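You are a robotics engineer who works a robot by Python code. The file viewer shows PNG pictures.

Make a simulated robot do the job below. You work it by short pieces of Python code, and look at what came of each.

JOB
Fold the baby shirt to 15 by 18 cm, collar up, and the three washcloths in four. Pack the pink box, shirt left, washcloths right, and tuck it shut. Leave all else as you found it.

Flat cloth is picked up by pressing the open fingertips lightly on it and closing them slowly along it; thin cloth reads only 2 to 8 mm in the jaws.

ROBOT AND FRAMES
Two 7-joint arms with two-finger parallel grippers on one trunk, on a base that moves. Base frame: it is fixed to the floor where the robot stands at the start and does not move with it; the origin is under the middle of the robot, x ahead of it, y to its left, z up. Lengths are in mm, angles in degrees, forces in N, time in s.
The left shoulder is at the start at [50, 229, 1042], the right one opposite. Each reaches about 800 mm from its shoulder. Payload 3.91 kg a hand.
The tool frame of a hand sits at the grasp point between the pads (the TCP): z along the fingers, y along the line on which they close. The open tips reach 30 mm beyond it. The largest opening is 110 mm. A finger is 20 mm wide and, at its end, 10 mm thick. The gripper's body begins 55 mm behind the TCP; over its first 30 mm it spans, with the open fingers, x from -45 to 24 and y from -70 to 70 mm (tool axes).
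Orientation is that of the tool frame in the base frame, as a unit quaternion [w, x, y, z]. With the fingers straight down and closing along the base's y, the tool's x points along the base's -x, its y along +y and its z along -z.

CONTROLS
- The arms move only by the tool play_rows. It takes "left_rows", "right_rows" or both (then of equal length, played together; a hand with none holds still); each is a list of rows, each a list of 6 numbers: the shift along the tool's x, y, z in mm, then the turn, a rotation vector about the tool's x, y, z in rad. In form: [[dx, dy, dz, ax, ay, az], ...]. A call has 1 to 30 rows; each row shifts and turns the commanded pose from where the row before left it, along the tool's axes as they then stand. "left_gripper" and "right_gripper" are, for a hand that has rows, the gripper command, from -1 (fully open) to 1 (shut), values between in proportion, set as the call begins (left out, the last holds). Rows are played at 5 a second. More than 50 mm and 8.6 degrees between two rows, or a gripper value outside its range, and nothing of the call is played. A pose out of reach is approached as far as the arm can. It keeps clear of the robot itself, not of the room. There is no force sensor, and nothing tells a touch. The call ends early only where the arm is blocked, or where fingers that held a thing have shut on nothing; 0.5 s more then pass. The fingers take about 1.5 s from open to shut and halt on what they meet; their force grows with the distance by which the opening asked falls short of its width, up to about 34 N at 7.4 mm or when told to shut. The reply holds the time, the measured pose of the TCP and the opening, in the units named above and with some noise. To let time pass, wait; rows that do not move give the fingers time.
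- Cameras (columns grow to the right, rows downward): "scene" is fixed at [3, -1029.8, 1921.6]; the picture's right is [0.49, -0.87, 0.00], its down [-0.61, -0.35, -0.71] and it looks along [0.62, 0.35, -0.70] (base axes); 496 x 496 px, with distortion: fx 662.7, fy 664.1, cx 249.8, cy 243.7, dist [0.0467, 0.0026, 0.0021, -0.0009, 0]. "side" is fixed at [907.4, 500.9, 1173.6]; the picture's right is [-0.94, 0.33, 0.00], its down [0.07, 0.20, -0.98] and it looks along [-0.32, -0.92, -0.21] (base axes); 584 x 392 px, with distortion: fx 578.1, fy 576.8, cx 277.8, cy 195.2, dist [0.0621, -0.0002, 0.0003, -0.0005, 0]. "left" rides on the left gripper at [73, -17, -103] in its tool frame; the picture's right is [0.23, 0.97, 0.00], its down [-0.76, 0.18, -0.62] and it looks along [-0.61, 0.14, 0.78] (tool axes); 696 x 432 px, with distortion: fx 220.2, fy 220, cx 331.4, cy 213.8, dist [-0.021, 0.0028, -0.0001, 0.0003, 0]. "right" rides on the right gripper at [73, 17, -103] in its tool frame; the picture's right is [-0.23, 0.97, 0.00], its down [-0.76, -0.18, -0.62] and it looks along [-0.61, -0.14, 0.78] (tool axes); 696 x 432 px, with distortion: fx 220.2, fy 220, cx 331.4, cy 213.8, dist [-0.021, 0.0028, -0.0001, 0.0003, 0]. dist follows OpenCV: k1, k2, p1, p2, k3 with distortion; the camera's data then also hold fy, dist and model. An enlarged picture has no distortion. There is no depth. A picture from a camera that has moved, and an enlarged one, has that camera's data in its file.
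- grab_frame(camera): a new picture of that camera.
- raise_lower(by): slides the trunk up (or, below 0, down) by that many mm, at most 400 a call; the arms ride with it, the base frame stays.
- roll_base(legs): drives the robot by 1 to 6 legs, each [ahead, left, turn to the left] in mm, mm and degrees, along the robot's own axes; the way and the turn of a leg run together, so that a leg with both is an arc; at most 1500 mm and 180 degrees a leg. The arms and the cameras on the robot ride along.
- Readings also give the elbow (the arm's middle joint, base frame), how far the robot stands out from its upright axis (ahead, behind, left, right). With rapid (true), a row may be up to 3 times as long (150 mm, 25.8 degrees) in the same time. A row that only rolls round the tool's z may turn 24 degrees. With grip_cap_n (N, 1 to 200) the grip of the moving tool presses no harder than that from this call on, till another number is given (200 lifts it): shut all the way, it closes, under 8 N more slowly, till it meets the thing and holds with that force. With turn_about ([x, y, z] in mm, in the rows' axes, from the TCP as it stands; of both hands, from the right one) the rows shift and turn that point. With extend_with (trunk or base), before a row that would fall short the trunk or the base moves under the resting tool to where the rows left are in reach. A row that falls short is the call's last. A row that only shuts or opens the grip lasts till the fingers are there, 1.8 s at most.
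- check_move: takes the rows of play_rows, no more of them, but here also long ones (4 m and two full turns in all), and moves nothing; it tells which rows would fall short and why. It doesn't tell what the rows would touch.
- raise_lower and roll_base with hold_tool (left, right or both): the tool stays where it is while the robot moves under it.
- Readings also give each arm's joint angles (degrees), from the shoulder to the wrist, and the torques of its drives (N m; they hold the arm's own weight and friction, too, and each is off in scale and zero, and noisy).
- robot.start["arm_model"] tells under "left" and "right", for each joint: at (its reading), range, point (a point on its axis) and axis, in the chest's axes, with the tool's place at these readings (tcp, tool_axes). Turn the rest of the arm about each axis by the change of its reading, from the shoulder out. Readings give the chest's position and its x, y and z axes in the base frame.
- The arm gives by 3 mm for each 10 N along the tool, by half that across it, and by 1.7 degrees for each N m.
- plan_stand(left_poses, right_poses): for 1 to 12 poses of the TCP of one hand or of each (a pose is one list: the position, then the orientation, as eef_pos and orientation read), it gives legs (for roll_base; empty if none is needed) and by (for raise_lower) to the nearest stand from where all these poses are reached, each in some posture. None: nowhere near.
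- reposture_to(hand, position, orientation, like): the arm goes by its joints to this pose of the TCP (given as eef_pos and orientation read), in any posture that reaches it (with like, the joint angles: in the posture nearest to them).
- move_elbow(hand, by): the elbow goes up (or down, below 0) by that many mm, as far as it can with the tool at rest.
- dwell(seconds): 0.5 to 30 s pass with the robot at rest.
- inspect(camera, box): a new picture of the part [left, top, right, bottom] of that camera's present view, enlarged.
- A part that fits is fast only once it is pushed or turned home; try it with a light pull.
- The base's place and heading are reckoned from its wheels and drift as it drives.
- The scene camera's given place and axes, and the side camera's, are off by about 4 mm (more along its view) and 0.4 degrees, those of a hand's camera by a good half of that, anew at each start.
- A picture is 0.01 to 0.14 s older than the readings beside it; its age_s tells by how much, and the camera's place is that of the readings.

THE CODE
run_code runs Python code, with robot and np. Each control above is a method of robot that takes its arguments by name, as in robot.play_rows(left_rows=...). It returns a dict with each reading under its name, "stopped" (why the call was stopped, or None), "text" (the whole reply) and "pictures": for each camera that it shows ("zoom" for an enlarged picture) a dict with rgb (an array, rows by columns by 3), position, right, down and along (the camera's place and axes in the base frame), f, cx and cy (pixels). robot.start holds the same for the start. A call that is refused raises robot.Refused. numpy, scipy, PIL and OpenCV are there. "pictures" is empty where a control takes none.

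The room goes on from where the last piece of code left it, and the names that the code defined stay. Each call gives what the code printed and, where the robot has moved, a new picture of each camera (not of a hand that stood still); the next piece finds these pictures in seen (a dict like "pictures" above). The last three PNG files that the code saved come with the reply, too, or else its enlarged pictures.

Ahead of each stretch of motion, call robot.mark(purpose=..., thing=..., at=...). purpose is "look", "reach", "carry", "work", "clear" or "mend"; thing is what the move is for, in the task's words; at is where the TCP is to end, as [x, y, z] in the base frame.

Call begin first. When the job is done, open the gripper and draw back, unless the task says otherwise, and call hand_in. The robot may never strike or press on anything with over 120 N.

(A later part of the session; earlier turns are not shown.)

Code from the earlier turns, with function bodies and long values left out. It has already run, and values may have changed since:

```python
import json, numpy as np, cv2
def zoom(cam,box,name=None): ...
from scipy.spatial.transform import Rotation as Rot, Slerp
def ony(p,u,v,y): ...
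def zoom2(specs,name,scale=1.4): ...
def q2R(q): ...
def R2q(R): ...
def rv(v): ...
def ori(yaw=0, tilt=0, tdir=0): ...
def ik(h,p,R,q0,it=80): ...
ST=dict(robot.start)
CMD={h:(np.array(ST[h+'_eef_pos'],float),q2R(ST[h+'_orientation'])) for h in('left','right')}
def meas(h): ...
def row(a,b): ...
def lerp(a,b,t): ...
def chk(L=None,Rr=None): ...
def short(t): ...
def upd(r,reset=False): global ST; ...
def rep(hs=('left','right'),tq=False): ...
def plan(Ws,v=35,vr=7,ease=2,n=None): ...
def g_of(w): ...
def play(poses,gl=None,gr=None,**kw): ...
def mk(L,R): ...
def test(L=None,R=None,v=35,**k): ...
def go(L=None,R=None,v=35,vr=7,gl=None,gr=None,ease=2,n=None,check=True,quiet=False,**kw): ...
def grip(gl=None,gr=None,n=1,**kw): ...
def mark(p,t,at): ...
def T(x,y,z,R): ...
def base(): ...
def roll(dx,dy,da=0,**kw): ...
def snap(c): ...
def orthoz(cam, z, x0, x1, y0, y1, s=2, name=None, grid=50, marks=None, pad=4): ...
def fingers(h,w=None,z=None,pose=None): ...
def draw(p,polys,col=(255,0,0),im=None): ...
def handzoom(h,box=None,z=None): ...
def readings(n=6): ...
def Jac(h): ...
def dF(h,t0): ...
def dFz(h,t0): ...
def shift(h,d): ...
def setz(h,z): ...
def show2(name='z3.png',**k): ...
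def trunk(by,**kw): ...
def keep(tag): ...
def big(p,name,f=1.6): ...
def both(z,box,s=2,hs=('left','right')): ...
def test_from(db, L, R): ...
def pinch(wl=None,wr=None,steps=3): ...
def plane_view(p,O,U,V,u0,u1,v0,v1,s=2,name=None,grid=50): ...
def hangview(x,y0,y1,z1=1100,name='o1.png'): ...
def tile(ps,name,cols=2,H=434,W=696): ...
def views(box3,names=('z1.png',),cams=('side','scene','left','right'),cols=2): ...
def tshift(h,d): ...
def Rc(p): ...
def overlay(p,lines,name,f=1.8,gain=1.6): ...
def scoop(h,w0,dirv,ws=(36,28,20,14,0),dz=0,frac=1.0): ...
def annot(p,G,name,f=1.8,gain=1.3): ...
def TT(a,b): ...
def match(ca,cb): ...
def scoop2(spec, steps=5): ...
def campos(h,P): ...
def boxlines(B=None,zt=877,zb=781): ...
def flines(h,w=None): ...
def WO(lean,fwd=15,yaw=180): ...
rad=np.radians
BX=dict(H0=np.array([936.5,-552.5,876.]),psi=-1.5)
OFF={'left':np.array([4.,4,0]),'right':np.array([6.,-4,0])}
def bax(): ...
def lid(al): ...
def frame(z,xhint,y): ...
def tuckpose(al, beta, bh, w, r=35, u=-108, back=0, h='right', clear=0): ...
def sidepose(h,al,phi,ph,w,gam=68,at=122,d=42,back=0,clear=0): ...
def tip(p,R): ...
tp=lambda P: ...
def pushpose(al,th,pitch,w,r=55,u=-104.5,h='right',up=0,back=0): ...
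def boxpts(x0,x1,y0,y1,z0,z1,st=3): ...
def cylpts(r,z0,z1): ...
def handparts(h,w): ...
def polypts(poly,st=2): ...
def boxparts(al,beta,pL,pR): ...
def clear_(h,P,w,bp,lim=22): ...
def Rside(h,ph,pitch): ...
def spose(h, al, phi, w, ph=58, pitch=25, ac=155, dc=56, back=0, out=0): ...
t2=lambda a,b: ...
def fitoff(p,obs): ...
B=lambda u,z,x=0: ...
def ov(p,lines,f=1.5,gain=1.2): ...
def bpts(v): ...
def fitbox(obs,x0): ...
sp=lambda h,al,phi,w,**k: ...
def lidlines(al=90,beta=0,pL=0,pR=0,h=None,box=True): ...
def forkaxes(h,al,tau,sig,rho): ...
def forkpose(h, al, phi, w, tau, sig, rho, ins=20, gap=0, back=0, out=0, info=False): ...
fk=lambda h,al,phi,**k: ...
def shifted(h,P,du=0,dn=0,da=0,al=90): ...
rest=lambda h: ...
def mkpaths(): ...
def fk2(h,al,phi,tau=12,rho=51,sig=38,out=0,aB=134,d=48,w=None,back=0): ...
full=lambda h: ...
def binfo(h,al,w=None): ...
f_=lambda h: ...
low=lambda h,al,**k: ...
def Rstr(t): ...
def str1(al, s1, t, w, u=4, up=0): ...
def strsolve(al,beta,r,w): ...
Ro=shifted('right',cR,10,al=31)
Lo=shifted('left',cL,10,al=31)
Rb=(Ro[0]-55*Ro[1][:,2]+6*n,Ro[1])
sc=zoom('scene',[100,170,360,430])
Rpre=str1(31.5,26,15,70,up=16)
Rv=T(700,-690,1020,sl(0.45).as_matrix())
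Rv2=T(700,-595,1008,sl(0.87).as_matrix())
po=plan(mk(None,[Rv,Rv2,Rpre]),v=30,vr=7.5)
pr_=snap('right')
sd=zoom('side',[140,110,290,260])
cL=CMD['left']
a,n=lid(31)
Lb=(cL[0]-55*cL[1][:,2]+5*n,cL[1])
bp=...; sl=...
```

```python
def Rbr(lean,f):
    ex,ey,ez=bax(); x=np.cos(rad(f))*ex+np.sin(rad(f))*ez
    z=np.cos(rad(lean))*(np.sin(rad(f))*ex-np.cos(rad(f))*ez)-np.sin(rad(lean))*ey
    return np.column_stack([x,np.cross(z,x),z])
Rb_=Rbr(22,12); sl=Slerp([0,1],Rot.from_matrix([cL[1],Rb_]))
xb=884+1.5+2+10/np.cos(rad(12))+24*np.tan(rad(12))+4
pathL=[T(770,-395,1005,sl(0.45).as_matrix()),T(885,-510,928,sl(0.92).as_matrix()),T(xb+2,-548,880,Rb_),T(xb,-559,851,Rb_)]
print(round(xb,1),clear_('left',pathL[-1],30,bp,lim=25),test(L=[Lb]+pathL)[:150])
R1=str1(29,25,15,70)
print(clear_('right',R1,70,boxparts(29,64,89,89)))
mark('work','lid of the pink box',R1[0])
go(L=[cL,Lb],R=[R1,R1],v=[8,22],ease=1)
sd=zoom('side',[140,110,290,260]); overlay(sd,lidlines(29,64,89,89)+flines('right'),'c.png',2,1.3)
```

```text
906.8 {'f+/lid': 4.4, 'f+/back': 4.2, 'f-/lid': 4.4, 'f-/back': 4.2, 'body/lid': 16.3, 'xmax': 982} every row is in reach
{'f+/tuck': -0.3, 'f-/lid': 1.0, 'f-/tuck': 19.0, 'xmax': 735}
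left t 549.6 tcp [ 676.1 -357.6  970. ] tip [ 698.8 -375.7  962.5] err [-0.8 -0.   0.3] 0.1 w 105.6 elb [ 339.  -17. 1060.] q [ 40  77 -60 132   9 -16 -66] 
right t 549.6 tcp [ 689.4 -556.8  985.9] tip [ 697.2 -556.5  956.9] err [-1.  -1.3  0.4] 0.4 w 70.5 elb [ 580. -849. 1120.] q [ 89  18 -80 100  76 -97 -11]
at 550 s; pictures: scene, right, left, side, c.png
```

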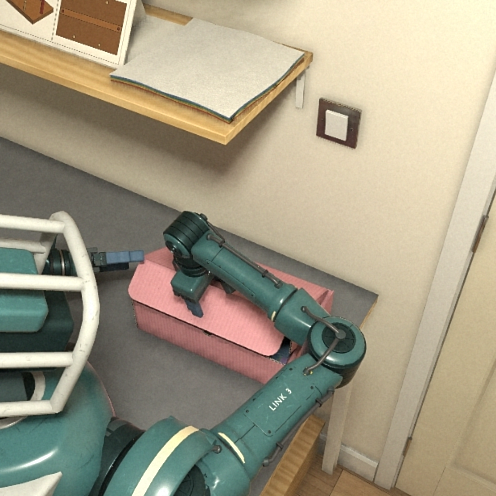

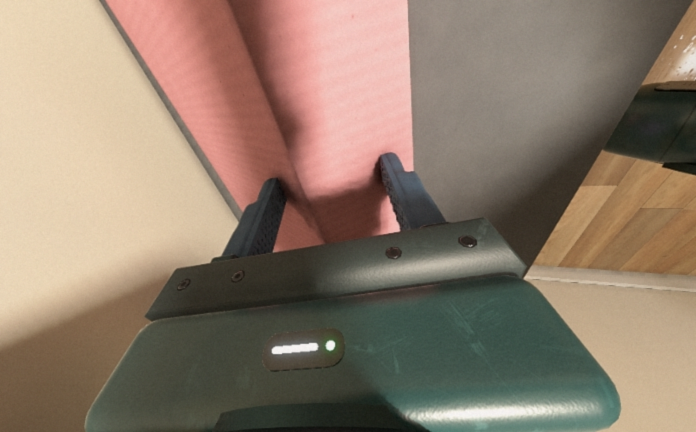

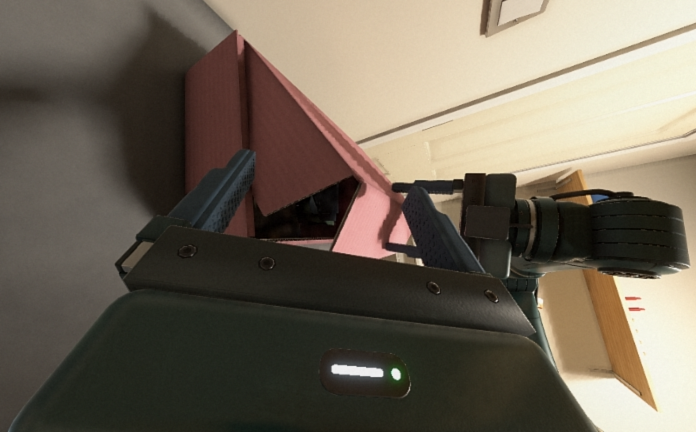

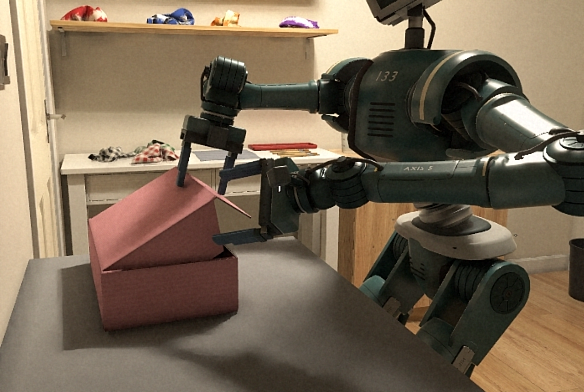

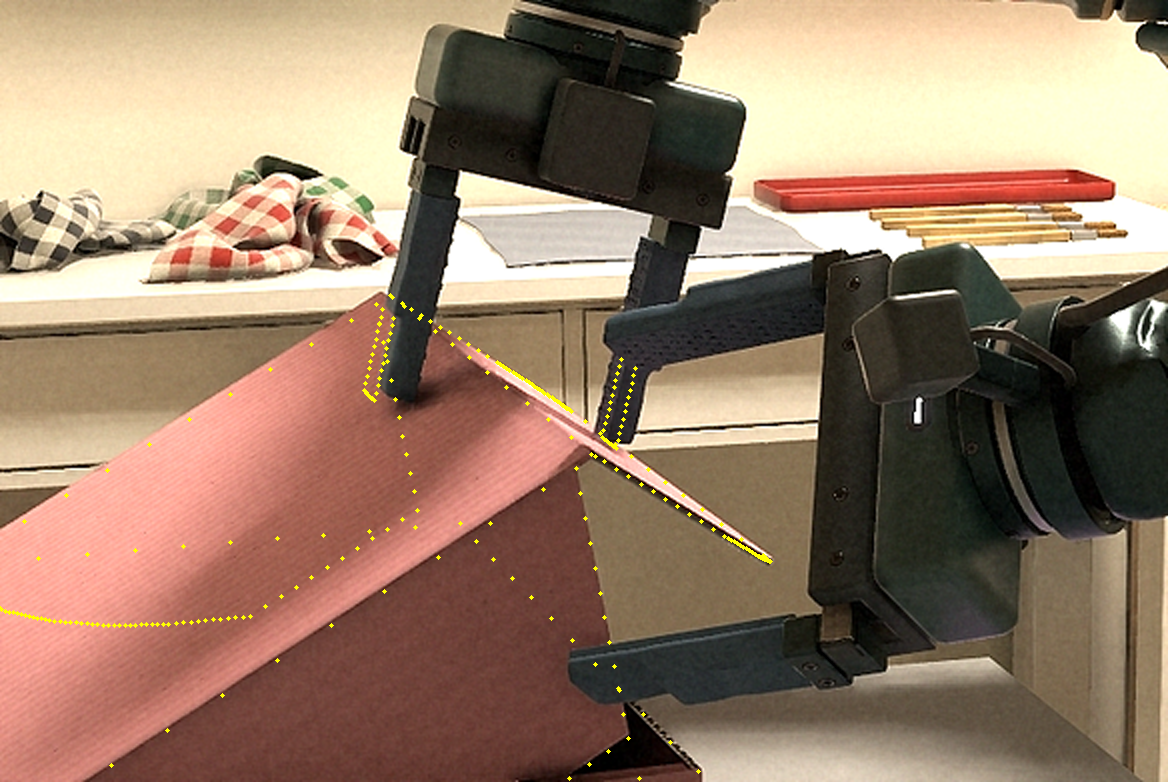

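```python
cL=CMD['left']; sl=Slerp([0,1],Rot.from_matrix([cL[1],Rb_]))
pathL=[T(722,-362,1000,sl(0.15).as_matrix()),T(795,-410,1003,sl(0.55).as_matrix()),T(888,-512,925,sl(0.95).as_matrix()),T(xb+3,-548,880,Rb_),T(xb+1,-559,851,Rb_)]
vv=[35,38,38,25,15]
po=plan(mk(pathL,None),v=vv,vr=7.5); bp=boxparts(29.5,64,89,89); bp['back']=BX['H0']+boxpts(-1.5,0,-179,179,-93,1)@np.array(bax())
out=[clear_('left',P,max(30,106-73*(0.25+0.2*i)),bp,lim=16) for i,P in enumerate([cL]+po['left'])]
print(out)
mn=min(v for c in out[:-3] for k,v in c.items() if k!='xmax') if any(len(c)>1 for c in out[:-3]) else 99
if mn>7:
    mark('reach','pink box',pathL[-1][0])
    go(L=pathL,v=vv,vr=7.5,gl=30)
    sd=zoom('side',[50,110,270,330]); overlay(sd,lidlines(29.5,64,89,89)+flines('left'),'c.png',2,1.3)
    sc=zoom('scene',[200,170,320,290]); overlay(sc,lidlines(29.5,64,89,89)+flines('left'),'b.png',2,1.0)
```

```text
[{'xmax': 717}, {'xmax': 720}, {'xmax': 730}, {'xmax': 749}, {'xmax': 776}, {'xmax': 816}, {'xmax': 851}, {'xmax': 885}, {'xmax': 918}, {'xmax': 946}, {'xmax': 964}, {'xmax': 978}, {'f+/back': 16.0, 'f-/lid': 13.8, 'f-/back': 13.6, 'xmax': 985}, {'f+/lid': 10.5, 'f+/back': 10.3, 'f-/lid': 10.5, 'f-/back': 10.3, 'xmax': 985}, {'f+/lid': 7.5, 'f+/back': 7.2, 'f-/lid': 7.5, 'f-/back': 7.2, 'xmax': 984}, {'f+/lid': 5.4, 'f+/back': 5.1, 'f-/lid': 5.4, 'f-/back': 5.2, 'xmax': 983}]
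left t 553.0 tcp [ 900.6 -546.2  879.1] tip [ 906.6 -557.3  851.9] err [-1.2  1.7  0.9] 0.2 w 30.1 elb [ 576. -389. 1083.] q [  82  -10  -77   10   92  -66 -165]
at 553 s; pictures: scene, left, side, c.png, b.png
```

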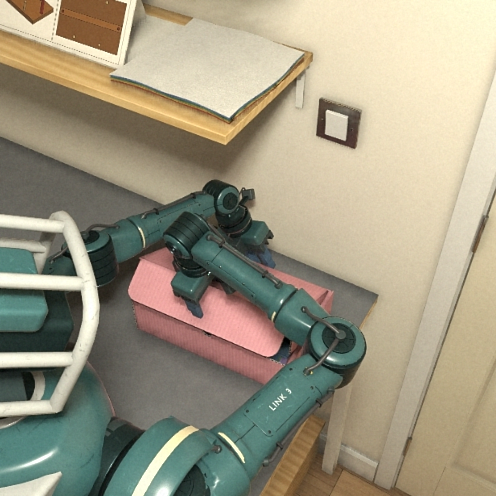

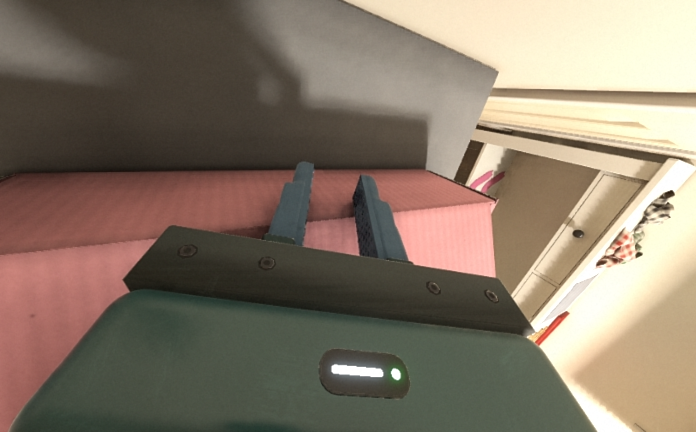

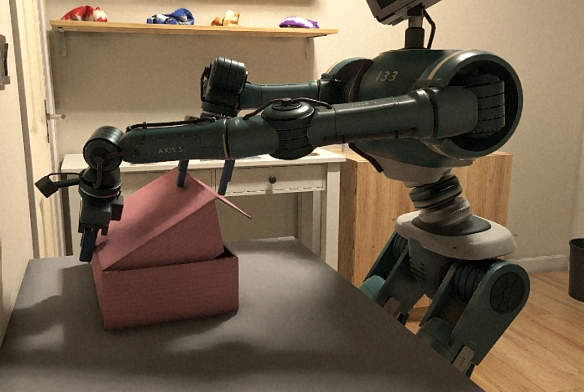

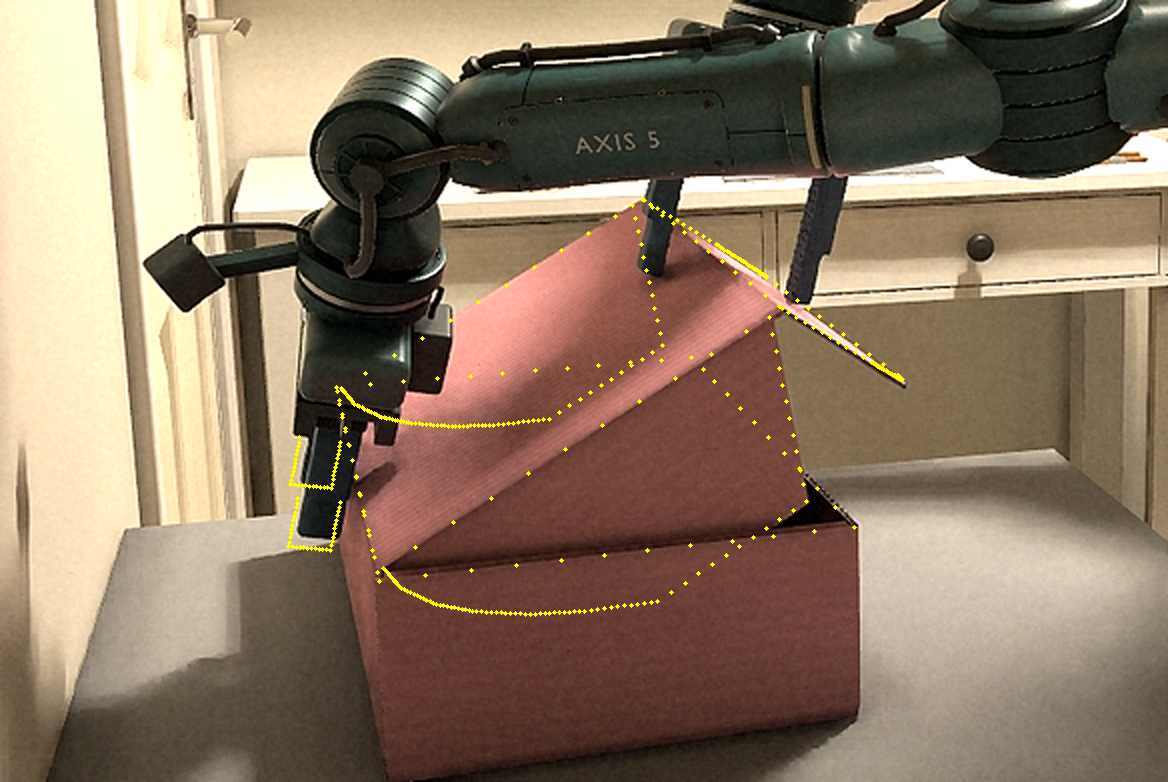

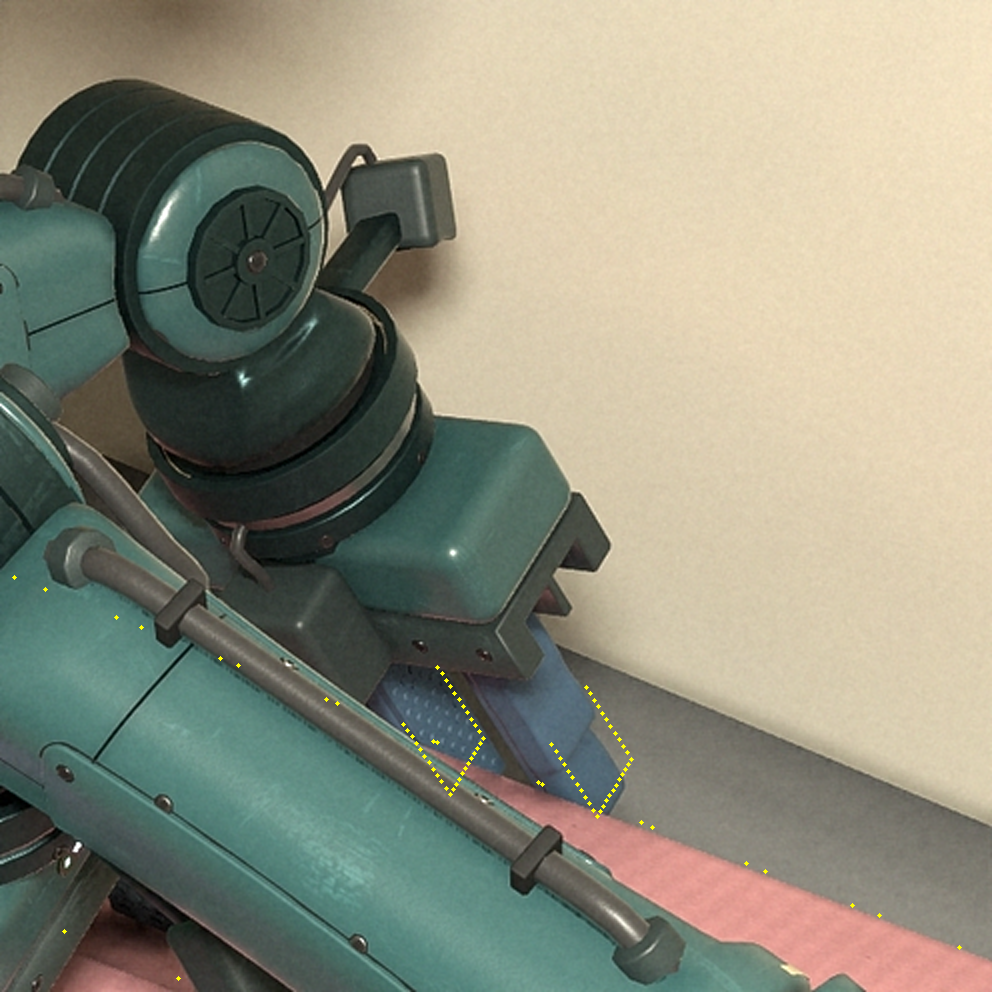

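```python
BX['H0']=np.array([885.5,-553.5,876])
wp=[str1(28.5,38,17,70),str1(27.5,53,16.3,70),str1(26.5,67,13.5,70)]
mark('work','tuck flap of the pink box',wp[-1][0])
go(R=wp,v=8,ease=1); rep(tq=True)
sd=zoom('side',[165,160,275,280]); overlay(sd,lidlines(26.5,109,89,89)+flines('right'),'c.png',2,1.5)
pr_=snap('right'); overlay(pr_,lidlines(26.5,109,89,89,h='right')+flines('right'),'a.png',2,1.0)
```

```text
right t 555.0 tcp [ 723.3 -555.7  962.8] tip [ 730.3 -555.6  933.6] err [-3.  -0.8  2. ] 0.3 w 68.5 elb [ 583. -838. 1108.] q [ 87  16 -82  91  75 -94 -18] 
left t 555.0 tcp [ 899.9 -546.3  878.8] tip [ 905.9 -557.4  851.6] err [-1.9  1.6  0.6] 0.1 w 30.1 elb [ 576. -391. 1083.] q [  82  -11  -82   10   97  -66 -166] [15.74, -1.78, 1.21, 1.93, 0.32, -0.56, -0.03]
right t 555.0 tcp [ 723.3 -555.7  962.8] tip [ 730.3 -555.6  933.6] err [-3.  -0.8  2. ] 0.3 w 68.5 elb [ 583. -838. 1108.] q [ 87  16 -82  91  75 -94 -18] [13.74, 0.12, 5.25, -1.3, -0.98, 0.48, 0.0]
at 555 s; pictures: scene, right, side, c.png, a.png
```

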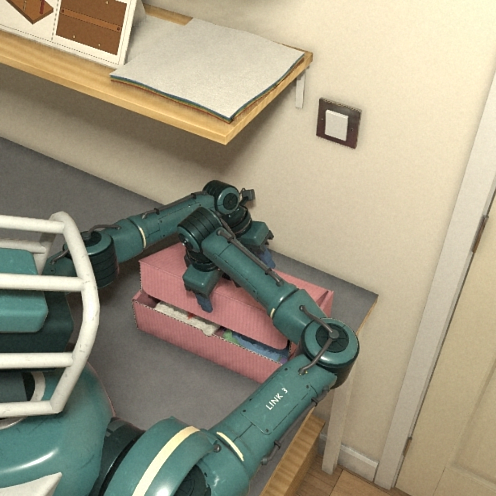

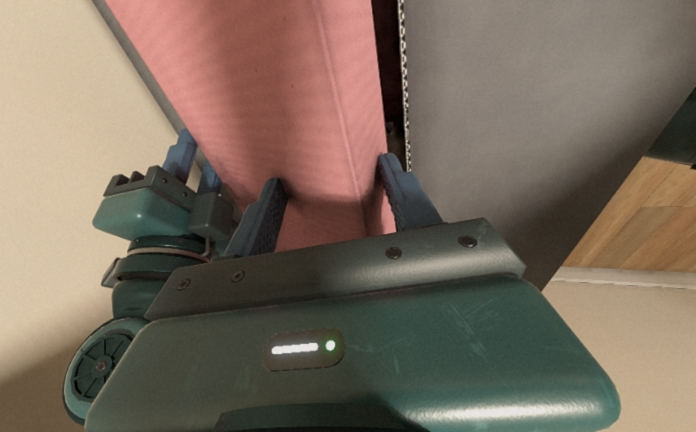

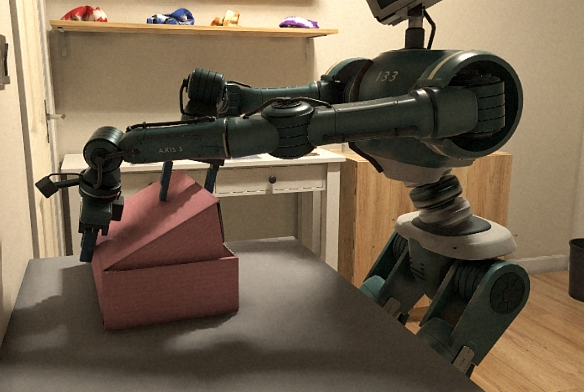

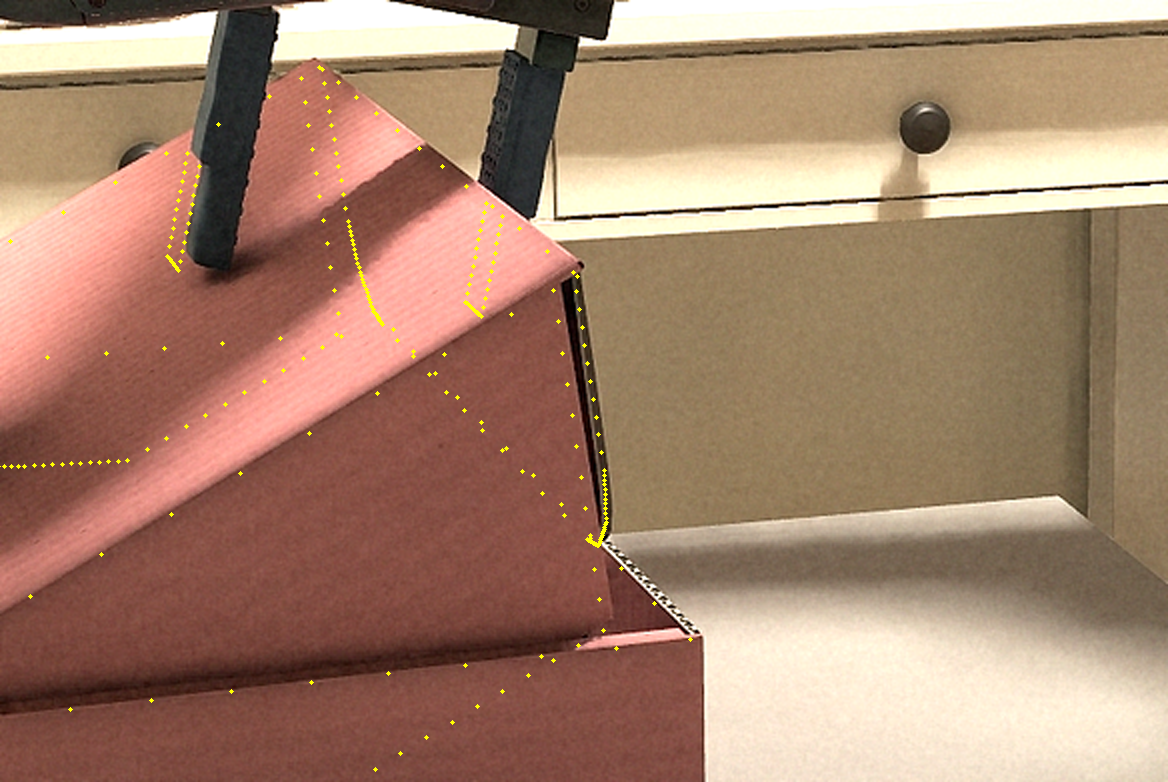

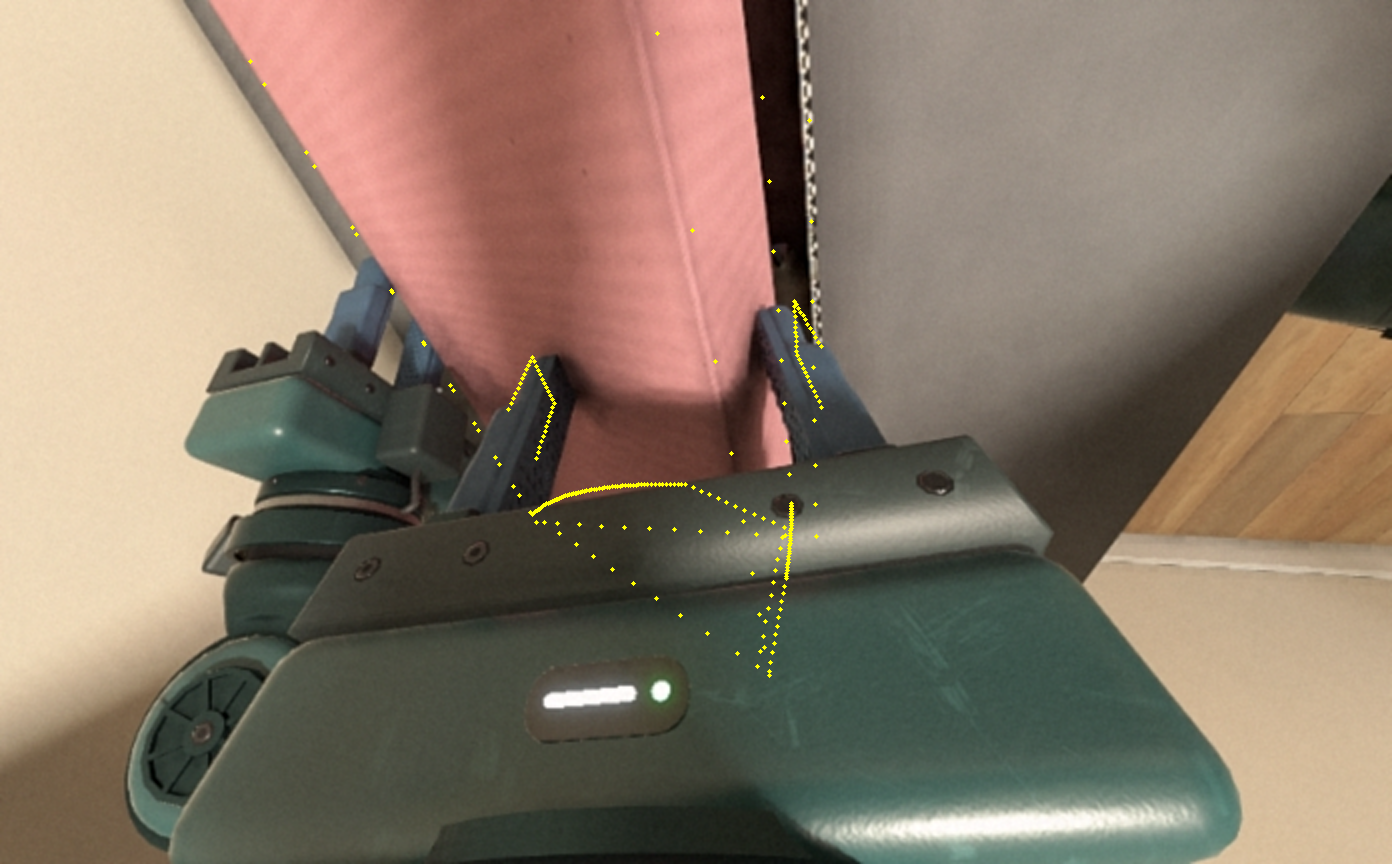

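```python
BX['H0']=np.array([885.,-553.5,876])
wp=[str1(23,66.5,17,70),str1(19.5,66,20.5,70),str1(16,65.5,24,70)]
print(clear_('right',wp[-1],70,boxparts(16.7,108,89,89)))
go(R=wp,v=7,ease=1); rep(tq=True)
sd=zoom('side',[165,180,275,290]); overlay(sd,lidlines(16.7,108,89,89)+flines('right'),'c.png',2,1.5)
pr_=zoom('right',[200,0,520,260]); big(pr_,'a.png',1.6)
```

```text
{'f+/lid': 18.3, 'f+/tuck': -0.4, 'f+/walls': 6.9, 'f-/lid': -0.4, 'xmax': 759}
right t 556.7 tcp [ 709.8 -556.2  930.8] tip [ 721.9 -555.9  903.3] err [-1.9 -1.1  1.2] 0.5 w 68.8 elb [ 578. -854. 1091.] q [ 84  19 -86 102  62 -89  -9] 
left t 556.7 tcp [ 900.  -546.3  878.8] tip [ 906.  -557.4  851.6] err [-1.8  1.6  0.6] 0.1 w 30.1 elb [ 576. -391. 1084.] q [  82  -11  -82   10   97  -66 -166] [15.58, -1.73, 1.2, 1.43, 0.32, -0.46, -0.07]
right t 556.7 tcp [ 709.8 -556.2  930.8] tip [ 721.9 -555.9  903.3] err [-1.9 -1.1  1.2] 0.5 w 68.8 elb [ 578. -854. 1091.] q [ 84  19 -86 102  62 -89  -9] [13.25, -0.08, 5.78, 0.39, -0.85, 0.52, 0.01]
at 557 s; pictures: scene, right, side, c.png, a.png
```

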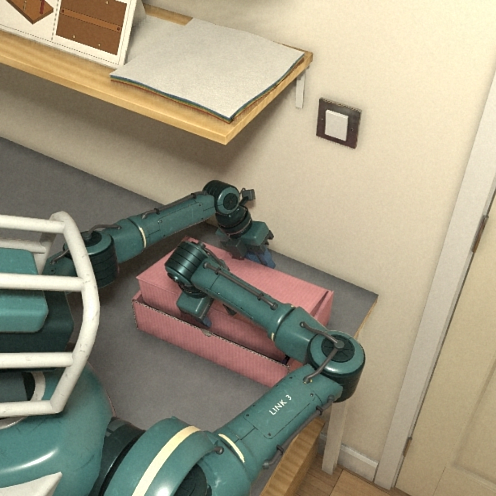

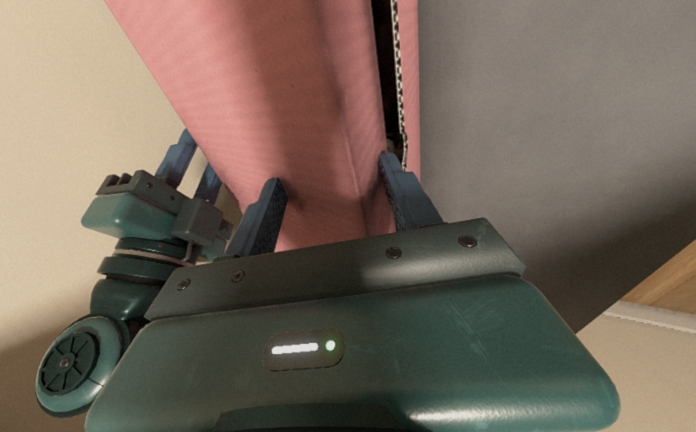

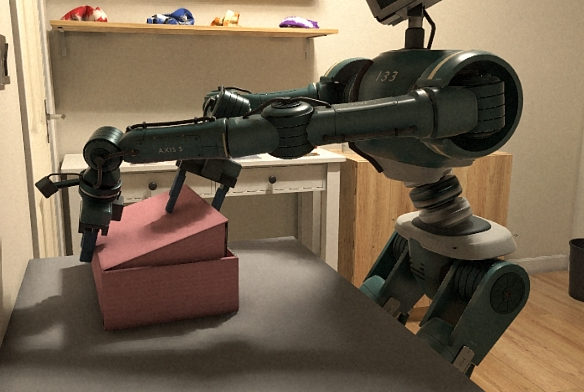

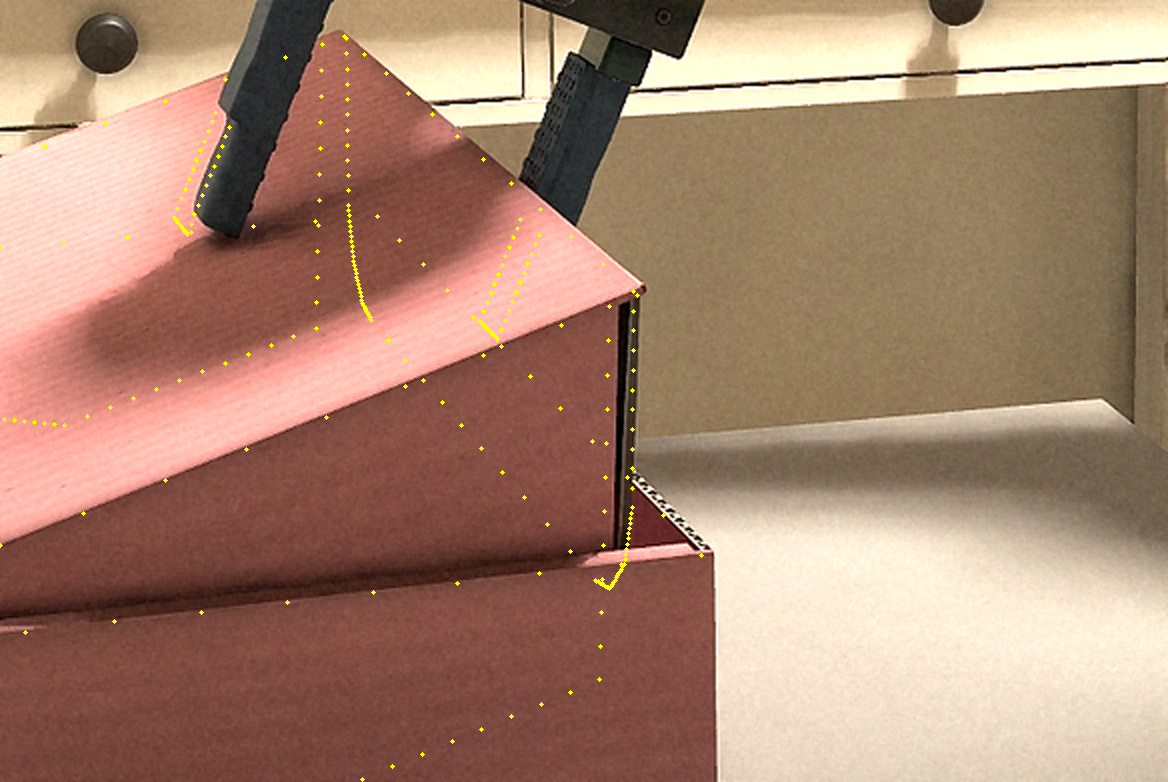

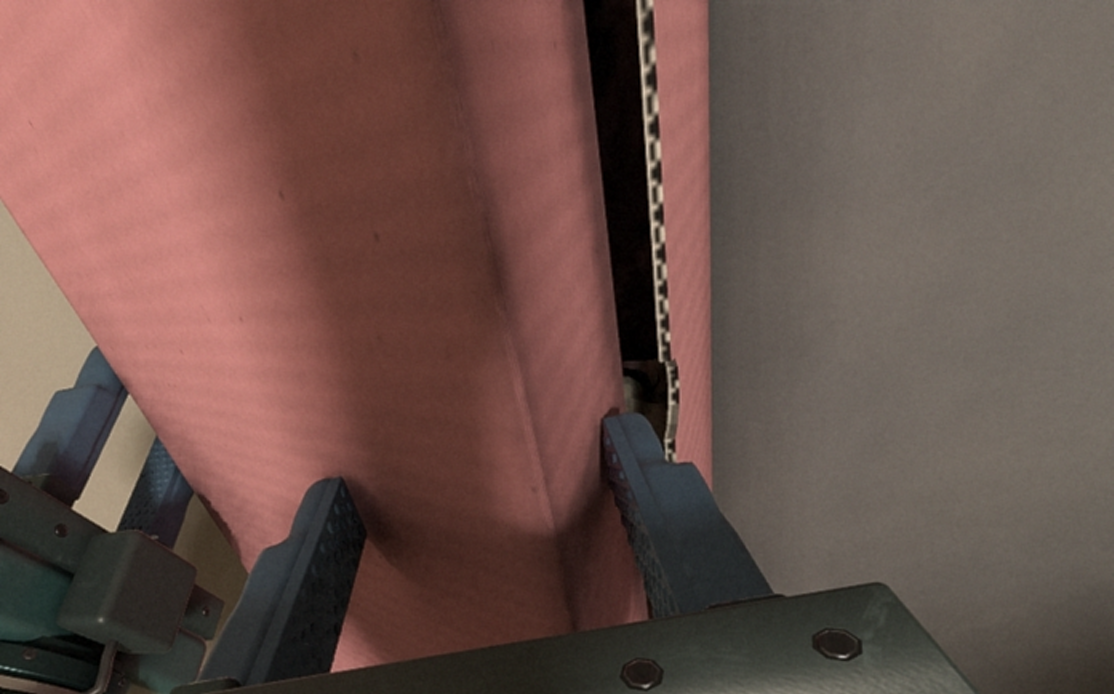

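```python
wp=[str1(15.5,65,22,95),str1(11,65,22,95),str1(6,65,22,95),str1(2,65,22,95)]
for P,al,b in zip(wp,(16,11.5,6.5,2.5),(101,99,96,92)): print(clear_('right',P,95,boxparts(al,b,89,89)))
mark('work','lid of the pink box',str1(-1,65,22,95)[0])
go(R=wp,v=[10,7,7,7],gr=95,ease=1); rep(tq=True)
sd=zoom('side',[70,190,270,335]); overlay(sd,lidlines(2.5,92,89,89)+flines('right'),'c.png',2,1.5)
sc=zoom('scene',[110,190,350,410]); big(sc,'a.png',2)
```

```text
{'f+/tuck': 17.4, 'f+/walls': 12.8, 'f-/lid': 0.1, 'xmax': 758}
{'f+/tuck': 18.8, 'f+/walls': 15.2, 'f-/lid': -0.1, 'xmax': 755}
{'f+/tuck': 19.7, 'f+/walls': 17.2, 'f-/lid': -0.3, 'xmax': 753}
{'f+/tuck': 19.3, 'f+/walls': 18.0, 'f-/lid': -0.4, 'xmax': 753}
right t 558.5 tcp [ 693.8 -556.6  894.3] tip [ 705.2 -556.4  866.6] err [-0.5 -1.2  1.8] 0.3 w 94.9 elb [ 575. -855. 1074.] q [ 81  19 -89 104  59 -88  -6] 
left t 558.5 tcp [ 899.5 -547.   878. ] tip [ 905.5 -558.1  850.8] err [-2.3  0.9 -0.2] 0.1 w 30.1 elb [ 576. -390. 1084.] q [  83  -11  -87   10  102  -66 -165] [17.63, -1.07, 1.58, 1.21, 0.17, 0.25, -0.03]
right t 558.5 tcp [ 693.8 -556.6  894.3] tip [ 705.2 -556.4  866.6] err [-0.5 -1.2  1.8] 0.3 w 94.9 elb [ 575. -855. 1074.] q [ 81  19 -89 104  59 -88  -6] [11.87, -0.39, 4.69, 0.85, 0.04, 0.33, -0.12]
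at 558 s; pictures: scene, right, side, c.png, a.png
```

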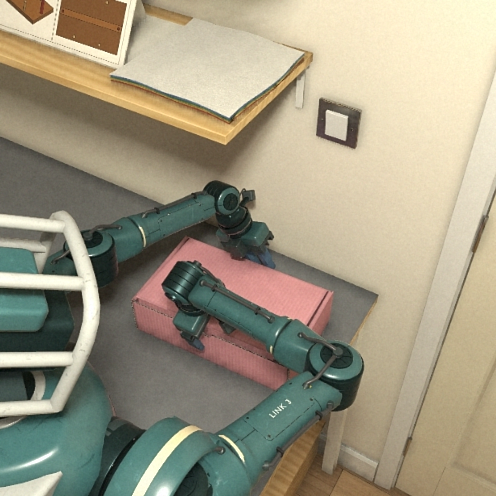

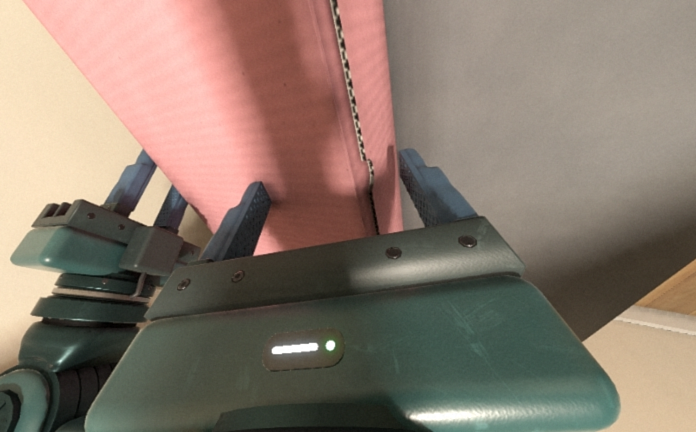

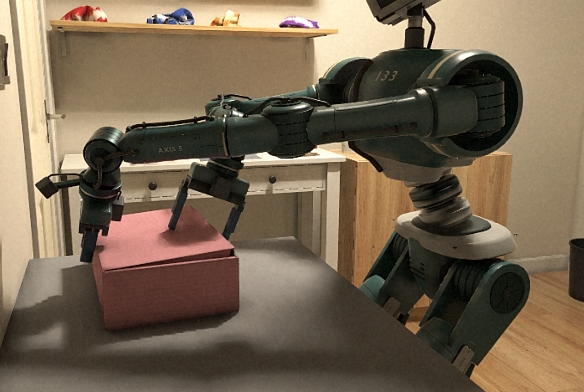

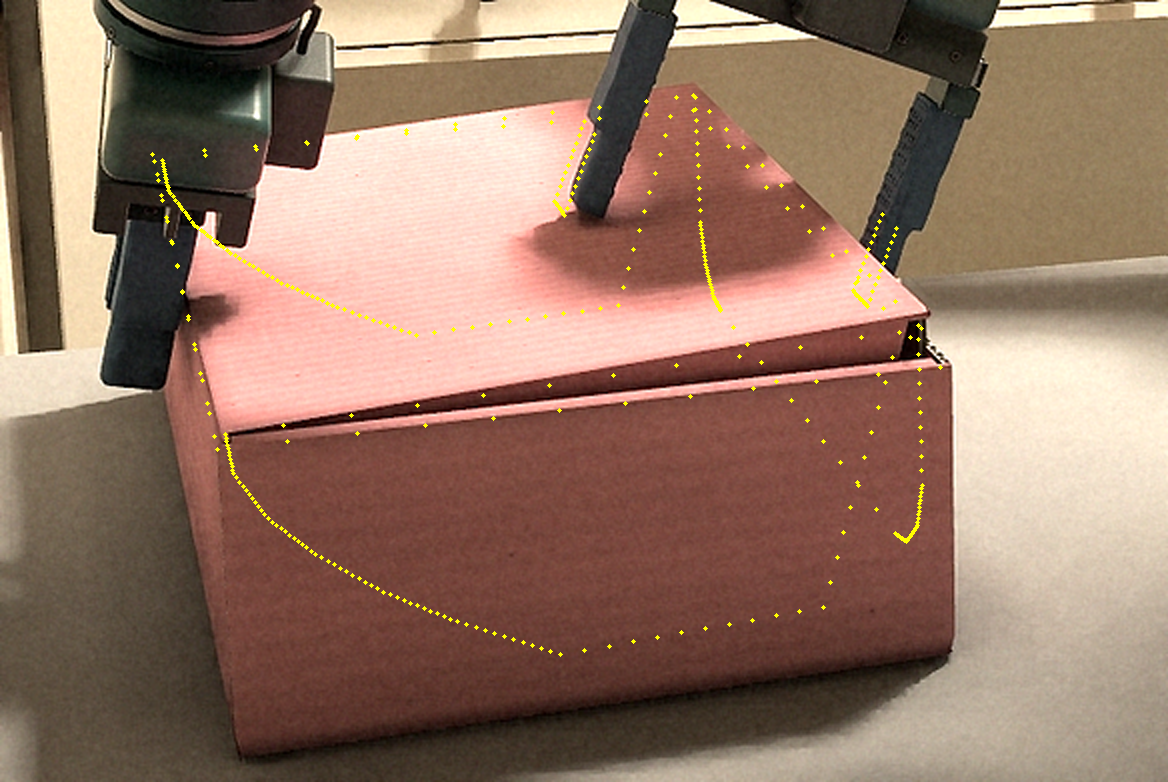

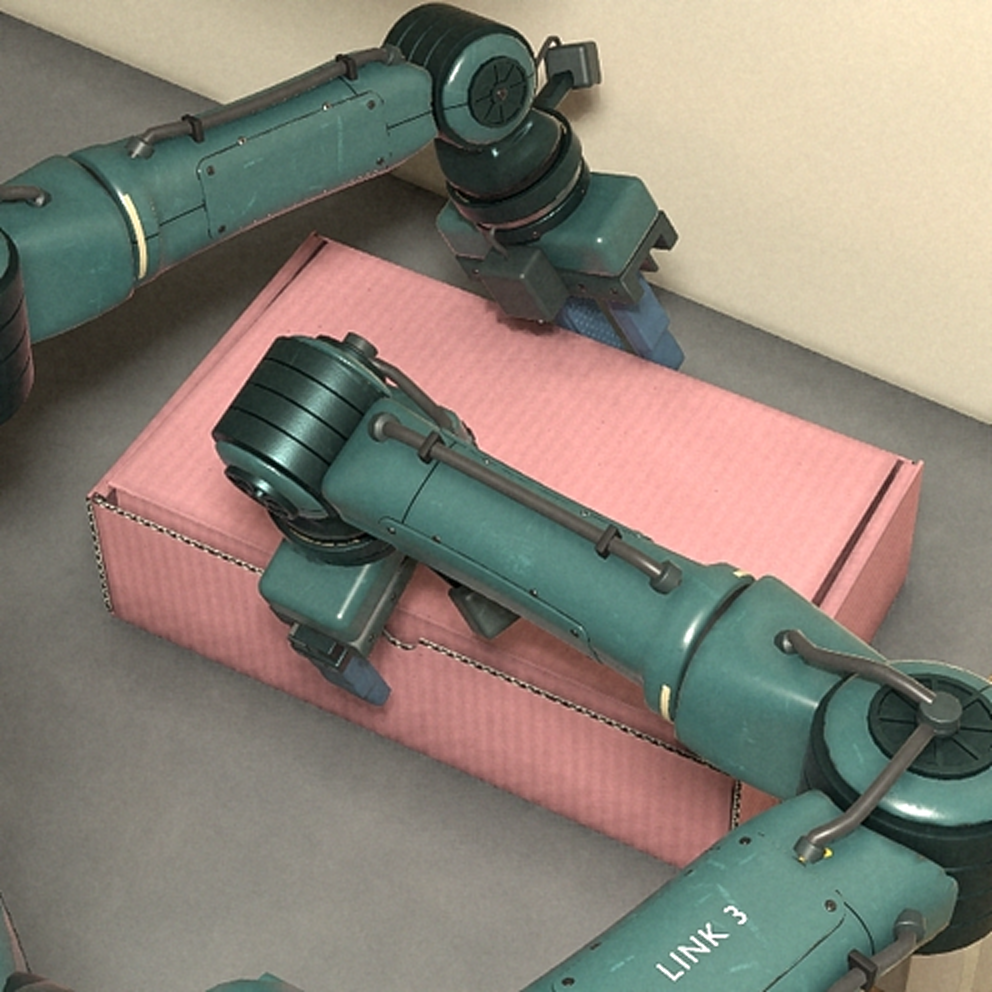

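```python
t0=np.array(ST['right_joint torques'])
cL=CMD['left']
Lup=T(912,-540,897,Rb_); Lmid=T(860,-440,955,Rb_); Lend=T(720,-300,990,WO(10,25))
print(test(L=[Lup,Lmid,Lend],R=[str1(-1.8,65,22,95)]*3))
mark('work','lid of the pink box',str1(-1.8,65,22,95)[0])
go(L=[Lup],R=[str1(-1.8,65,22,95)],v=12,ease=1); rep(['right'],True); print(dF('right',t0).round(1))
sd=zoom('side',[70,190,270,335]); big(sd,'c.png',2)
sd2=zoom('side',[195,235,255,275]); big(sd2,'b.png',1.5)
```

```text
every row is in reach
left t 560.0 tcp [ 905.3 -529.   925. ] tip [ 911.2 -540.1  897.8] err [-0.7 -0.1  0.8] 0.1 w 30.1 elb [ 583. -362. 1105.] q [  86   -5  -82   18   98  -70 -162] 
right t 560.0 tcp [ 693.6 -556.5  884.9] tip [ 705.1 -556.3  857.2] err [-0.6 -1.1  1.8] 0.5 w 94.8 elb [ 574. -855. 1069.] q [ 80  19 -90 104  58 -87  -6] 
right t 560.0 tcp [ 693.6 -556.5  884.9] tip [ 705.1 -556.3  857.2] err [-0.6 -1.1  1.8] 0.5 w 94.8 elb [ 574. -855. 1069.] q [ 80  19 -90 104  58 -87  -6] [12.11, 0.07, 5.05, 0.92, -0.08, 0.06, -0.05]
Traceback (most recent call last):
  File "code228", line 7, in <module>
    go(L=[Lup],R=[str1(-1.8,65,22,95)],v=12,ease=1); rep(['right'],True); print(dF('right',t0).round(1))
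                                                                                ~~^^^^^^^^^^^^
  File "code15", line 7, in dF
    J=Jac(h);d=np.array(ST[h+'_joint torques'])-t0
  File "code15", line 3, in Jac
    p,R,pts,axs=fk(h,ST[h+'_joint angles'])
                ~~^^^^^^^^^^^^^^^^^^^^^^^^^
TypeError: <lambda>() missing 1 required positional argument: 'phi'
at 560 s; pictures: scene, right, left, side
```

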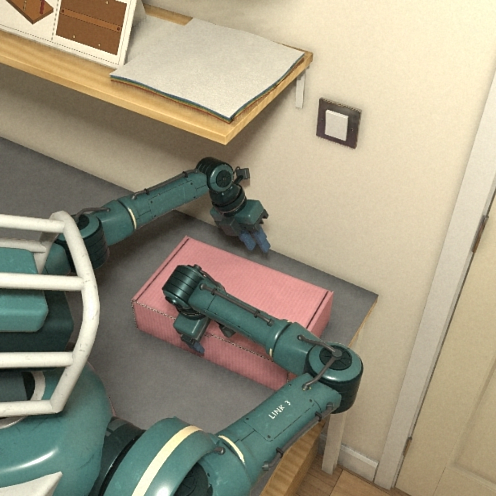

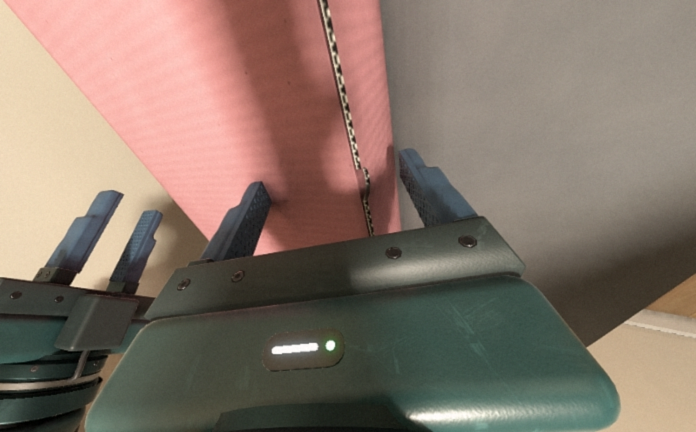

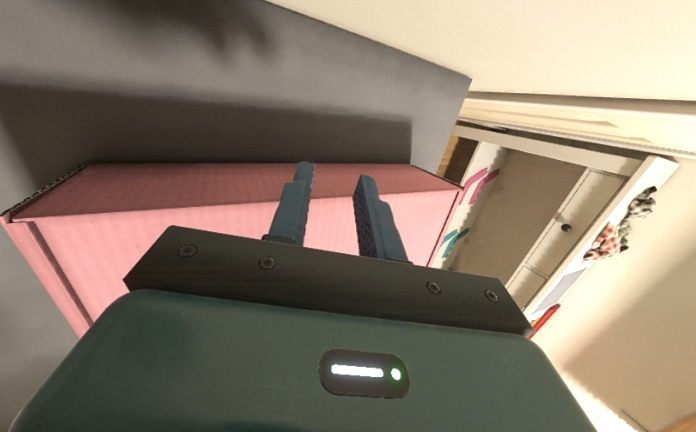

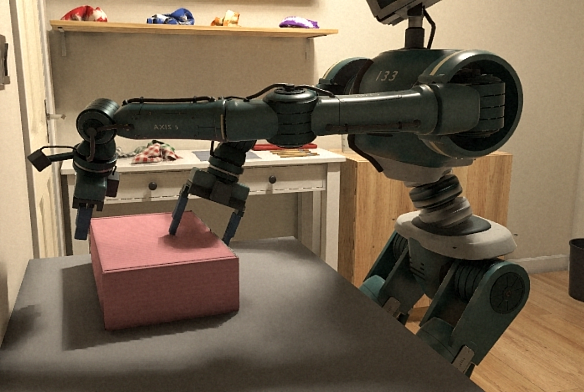

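```python
sd=zoom('side',[70,190,270,335]); big(sd,'c.png',2)
sd2=zoom('side',[195,235,255,275]); big(sd2,'b.png',1.5)
sc=zoom('scene',[110,190,350,410]); big(sc,'a.png',2)
```

```text
at 560 s; pictures: c.png, b.png, a.png
```

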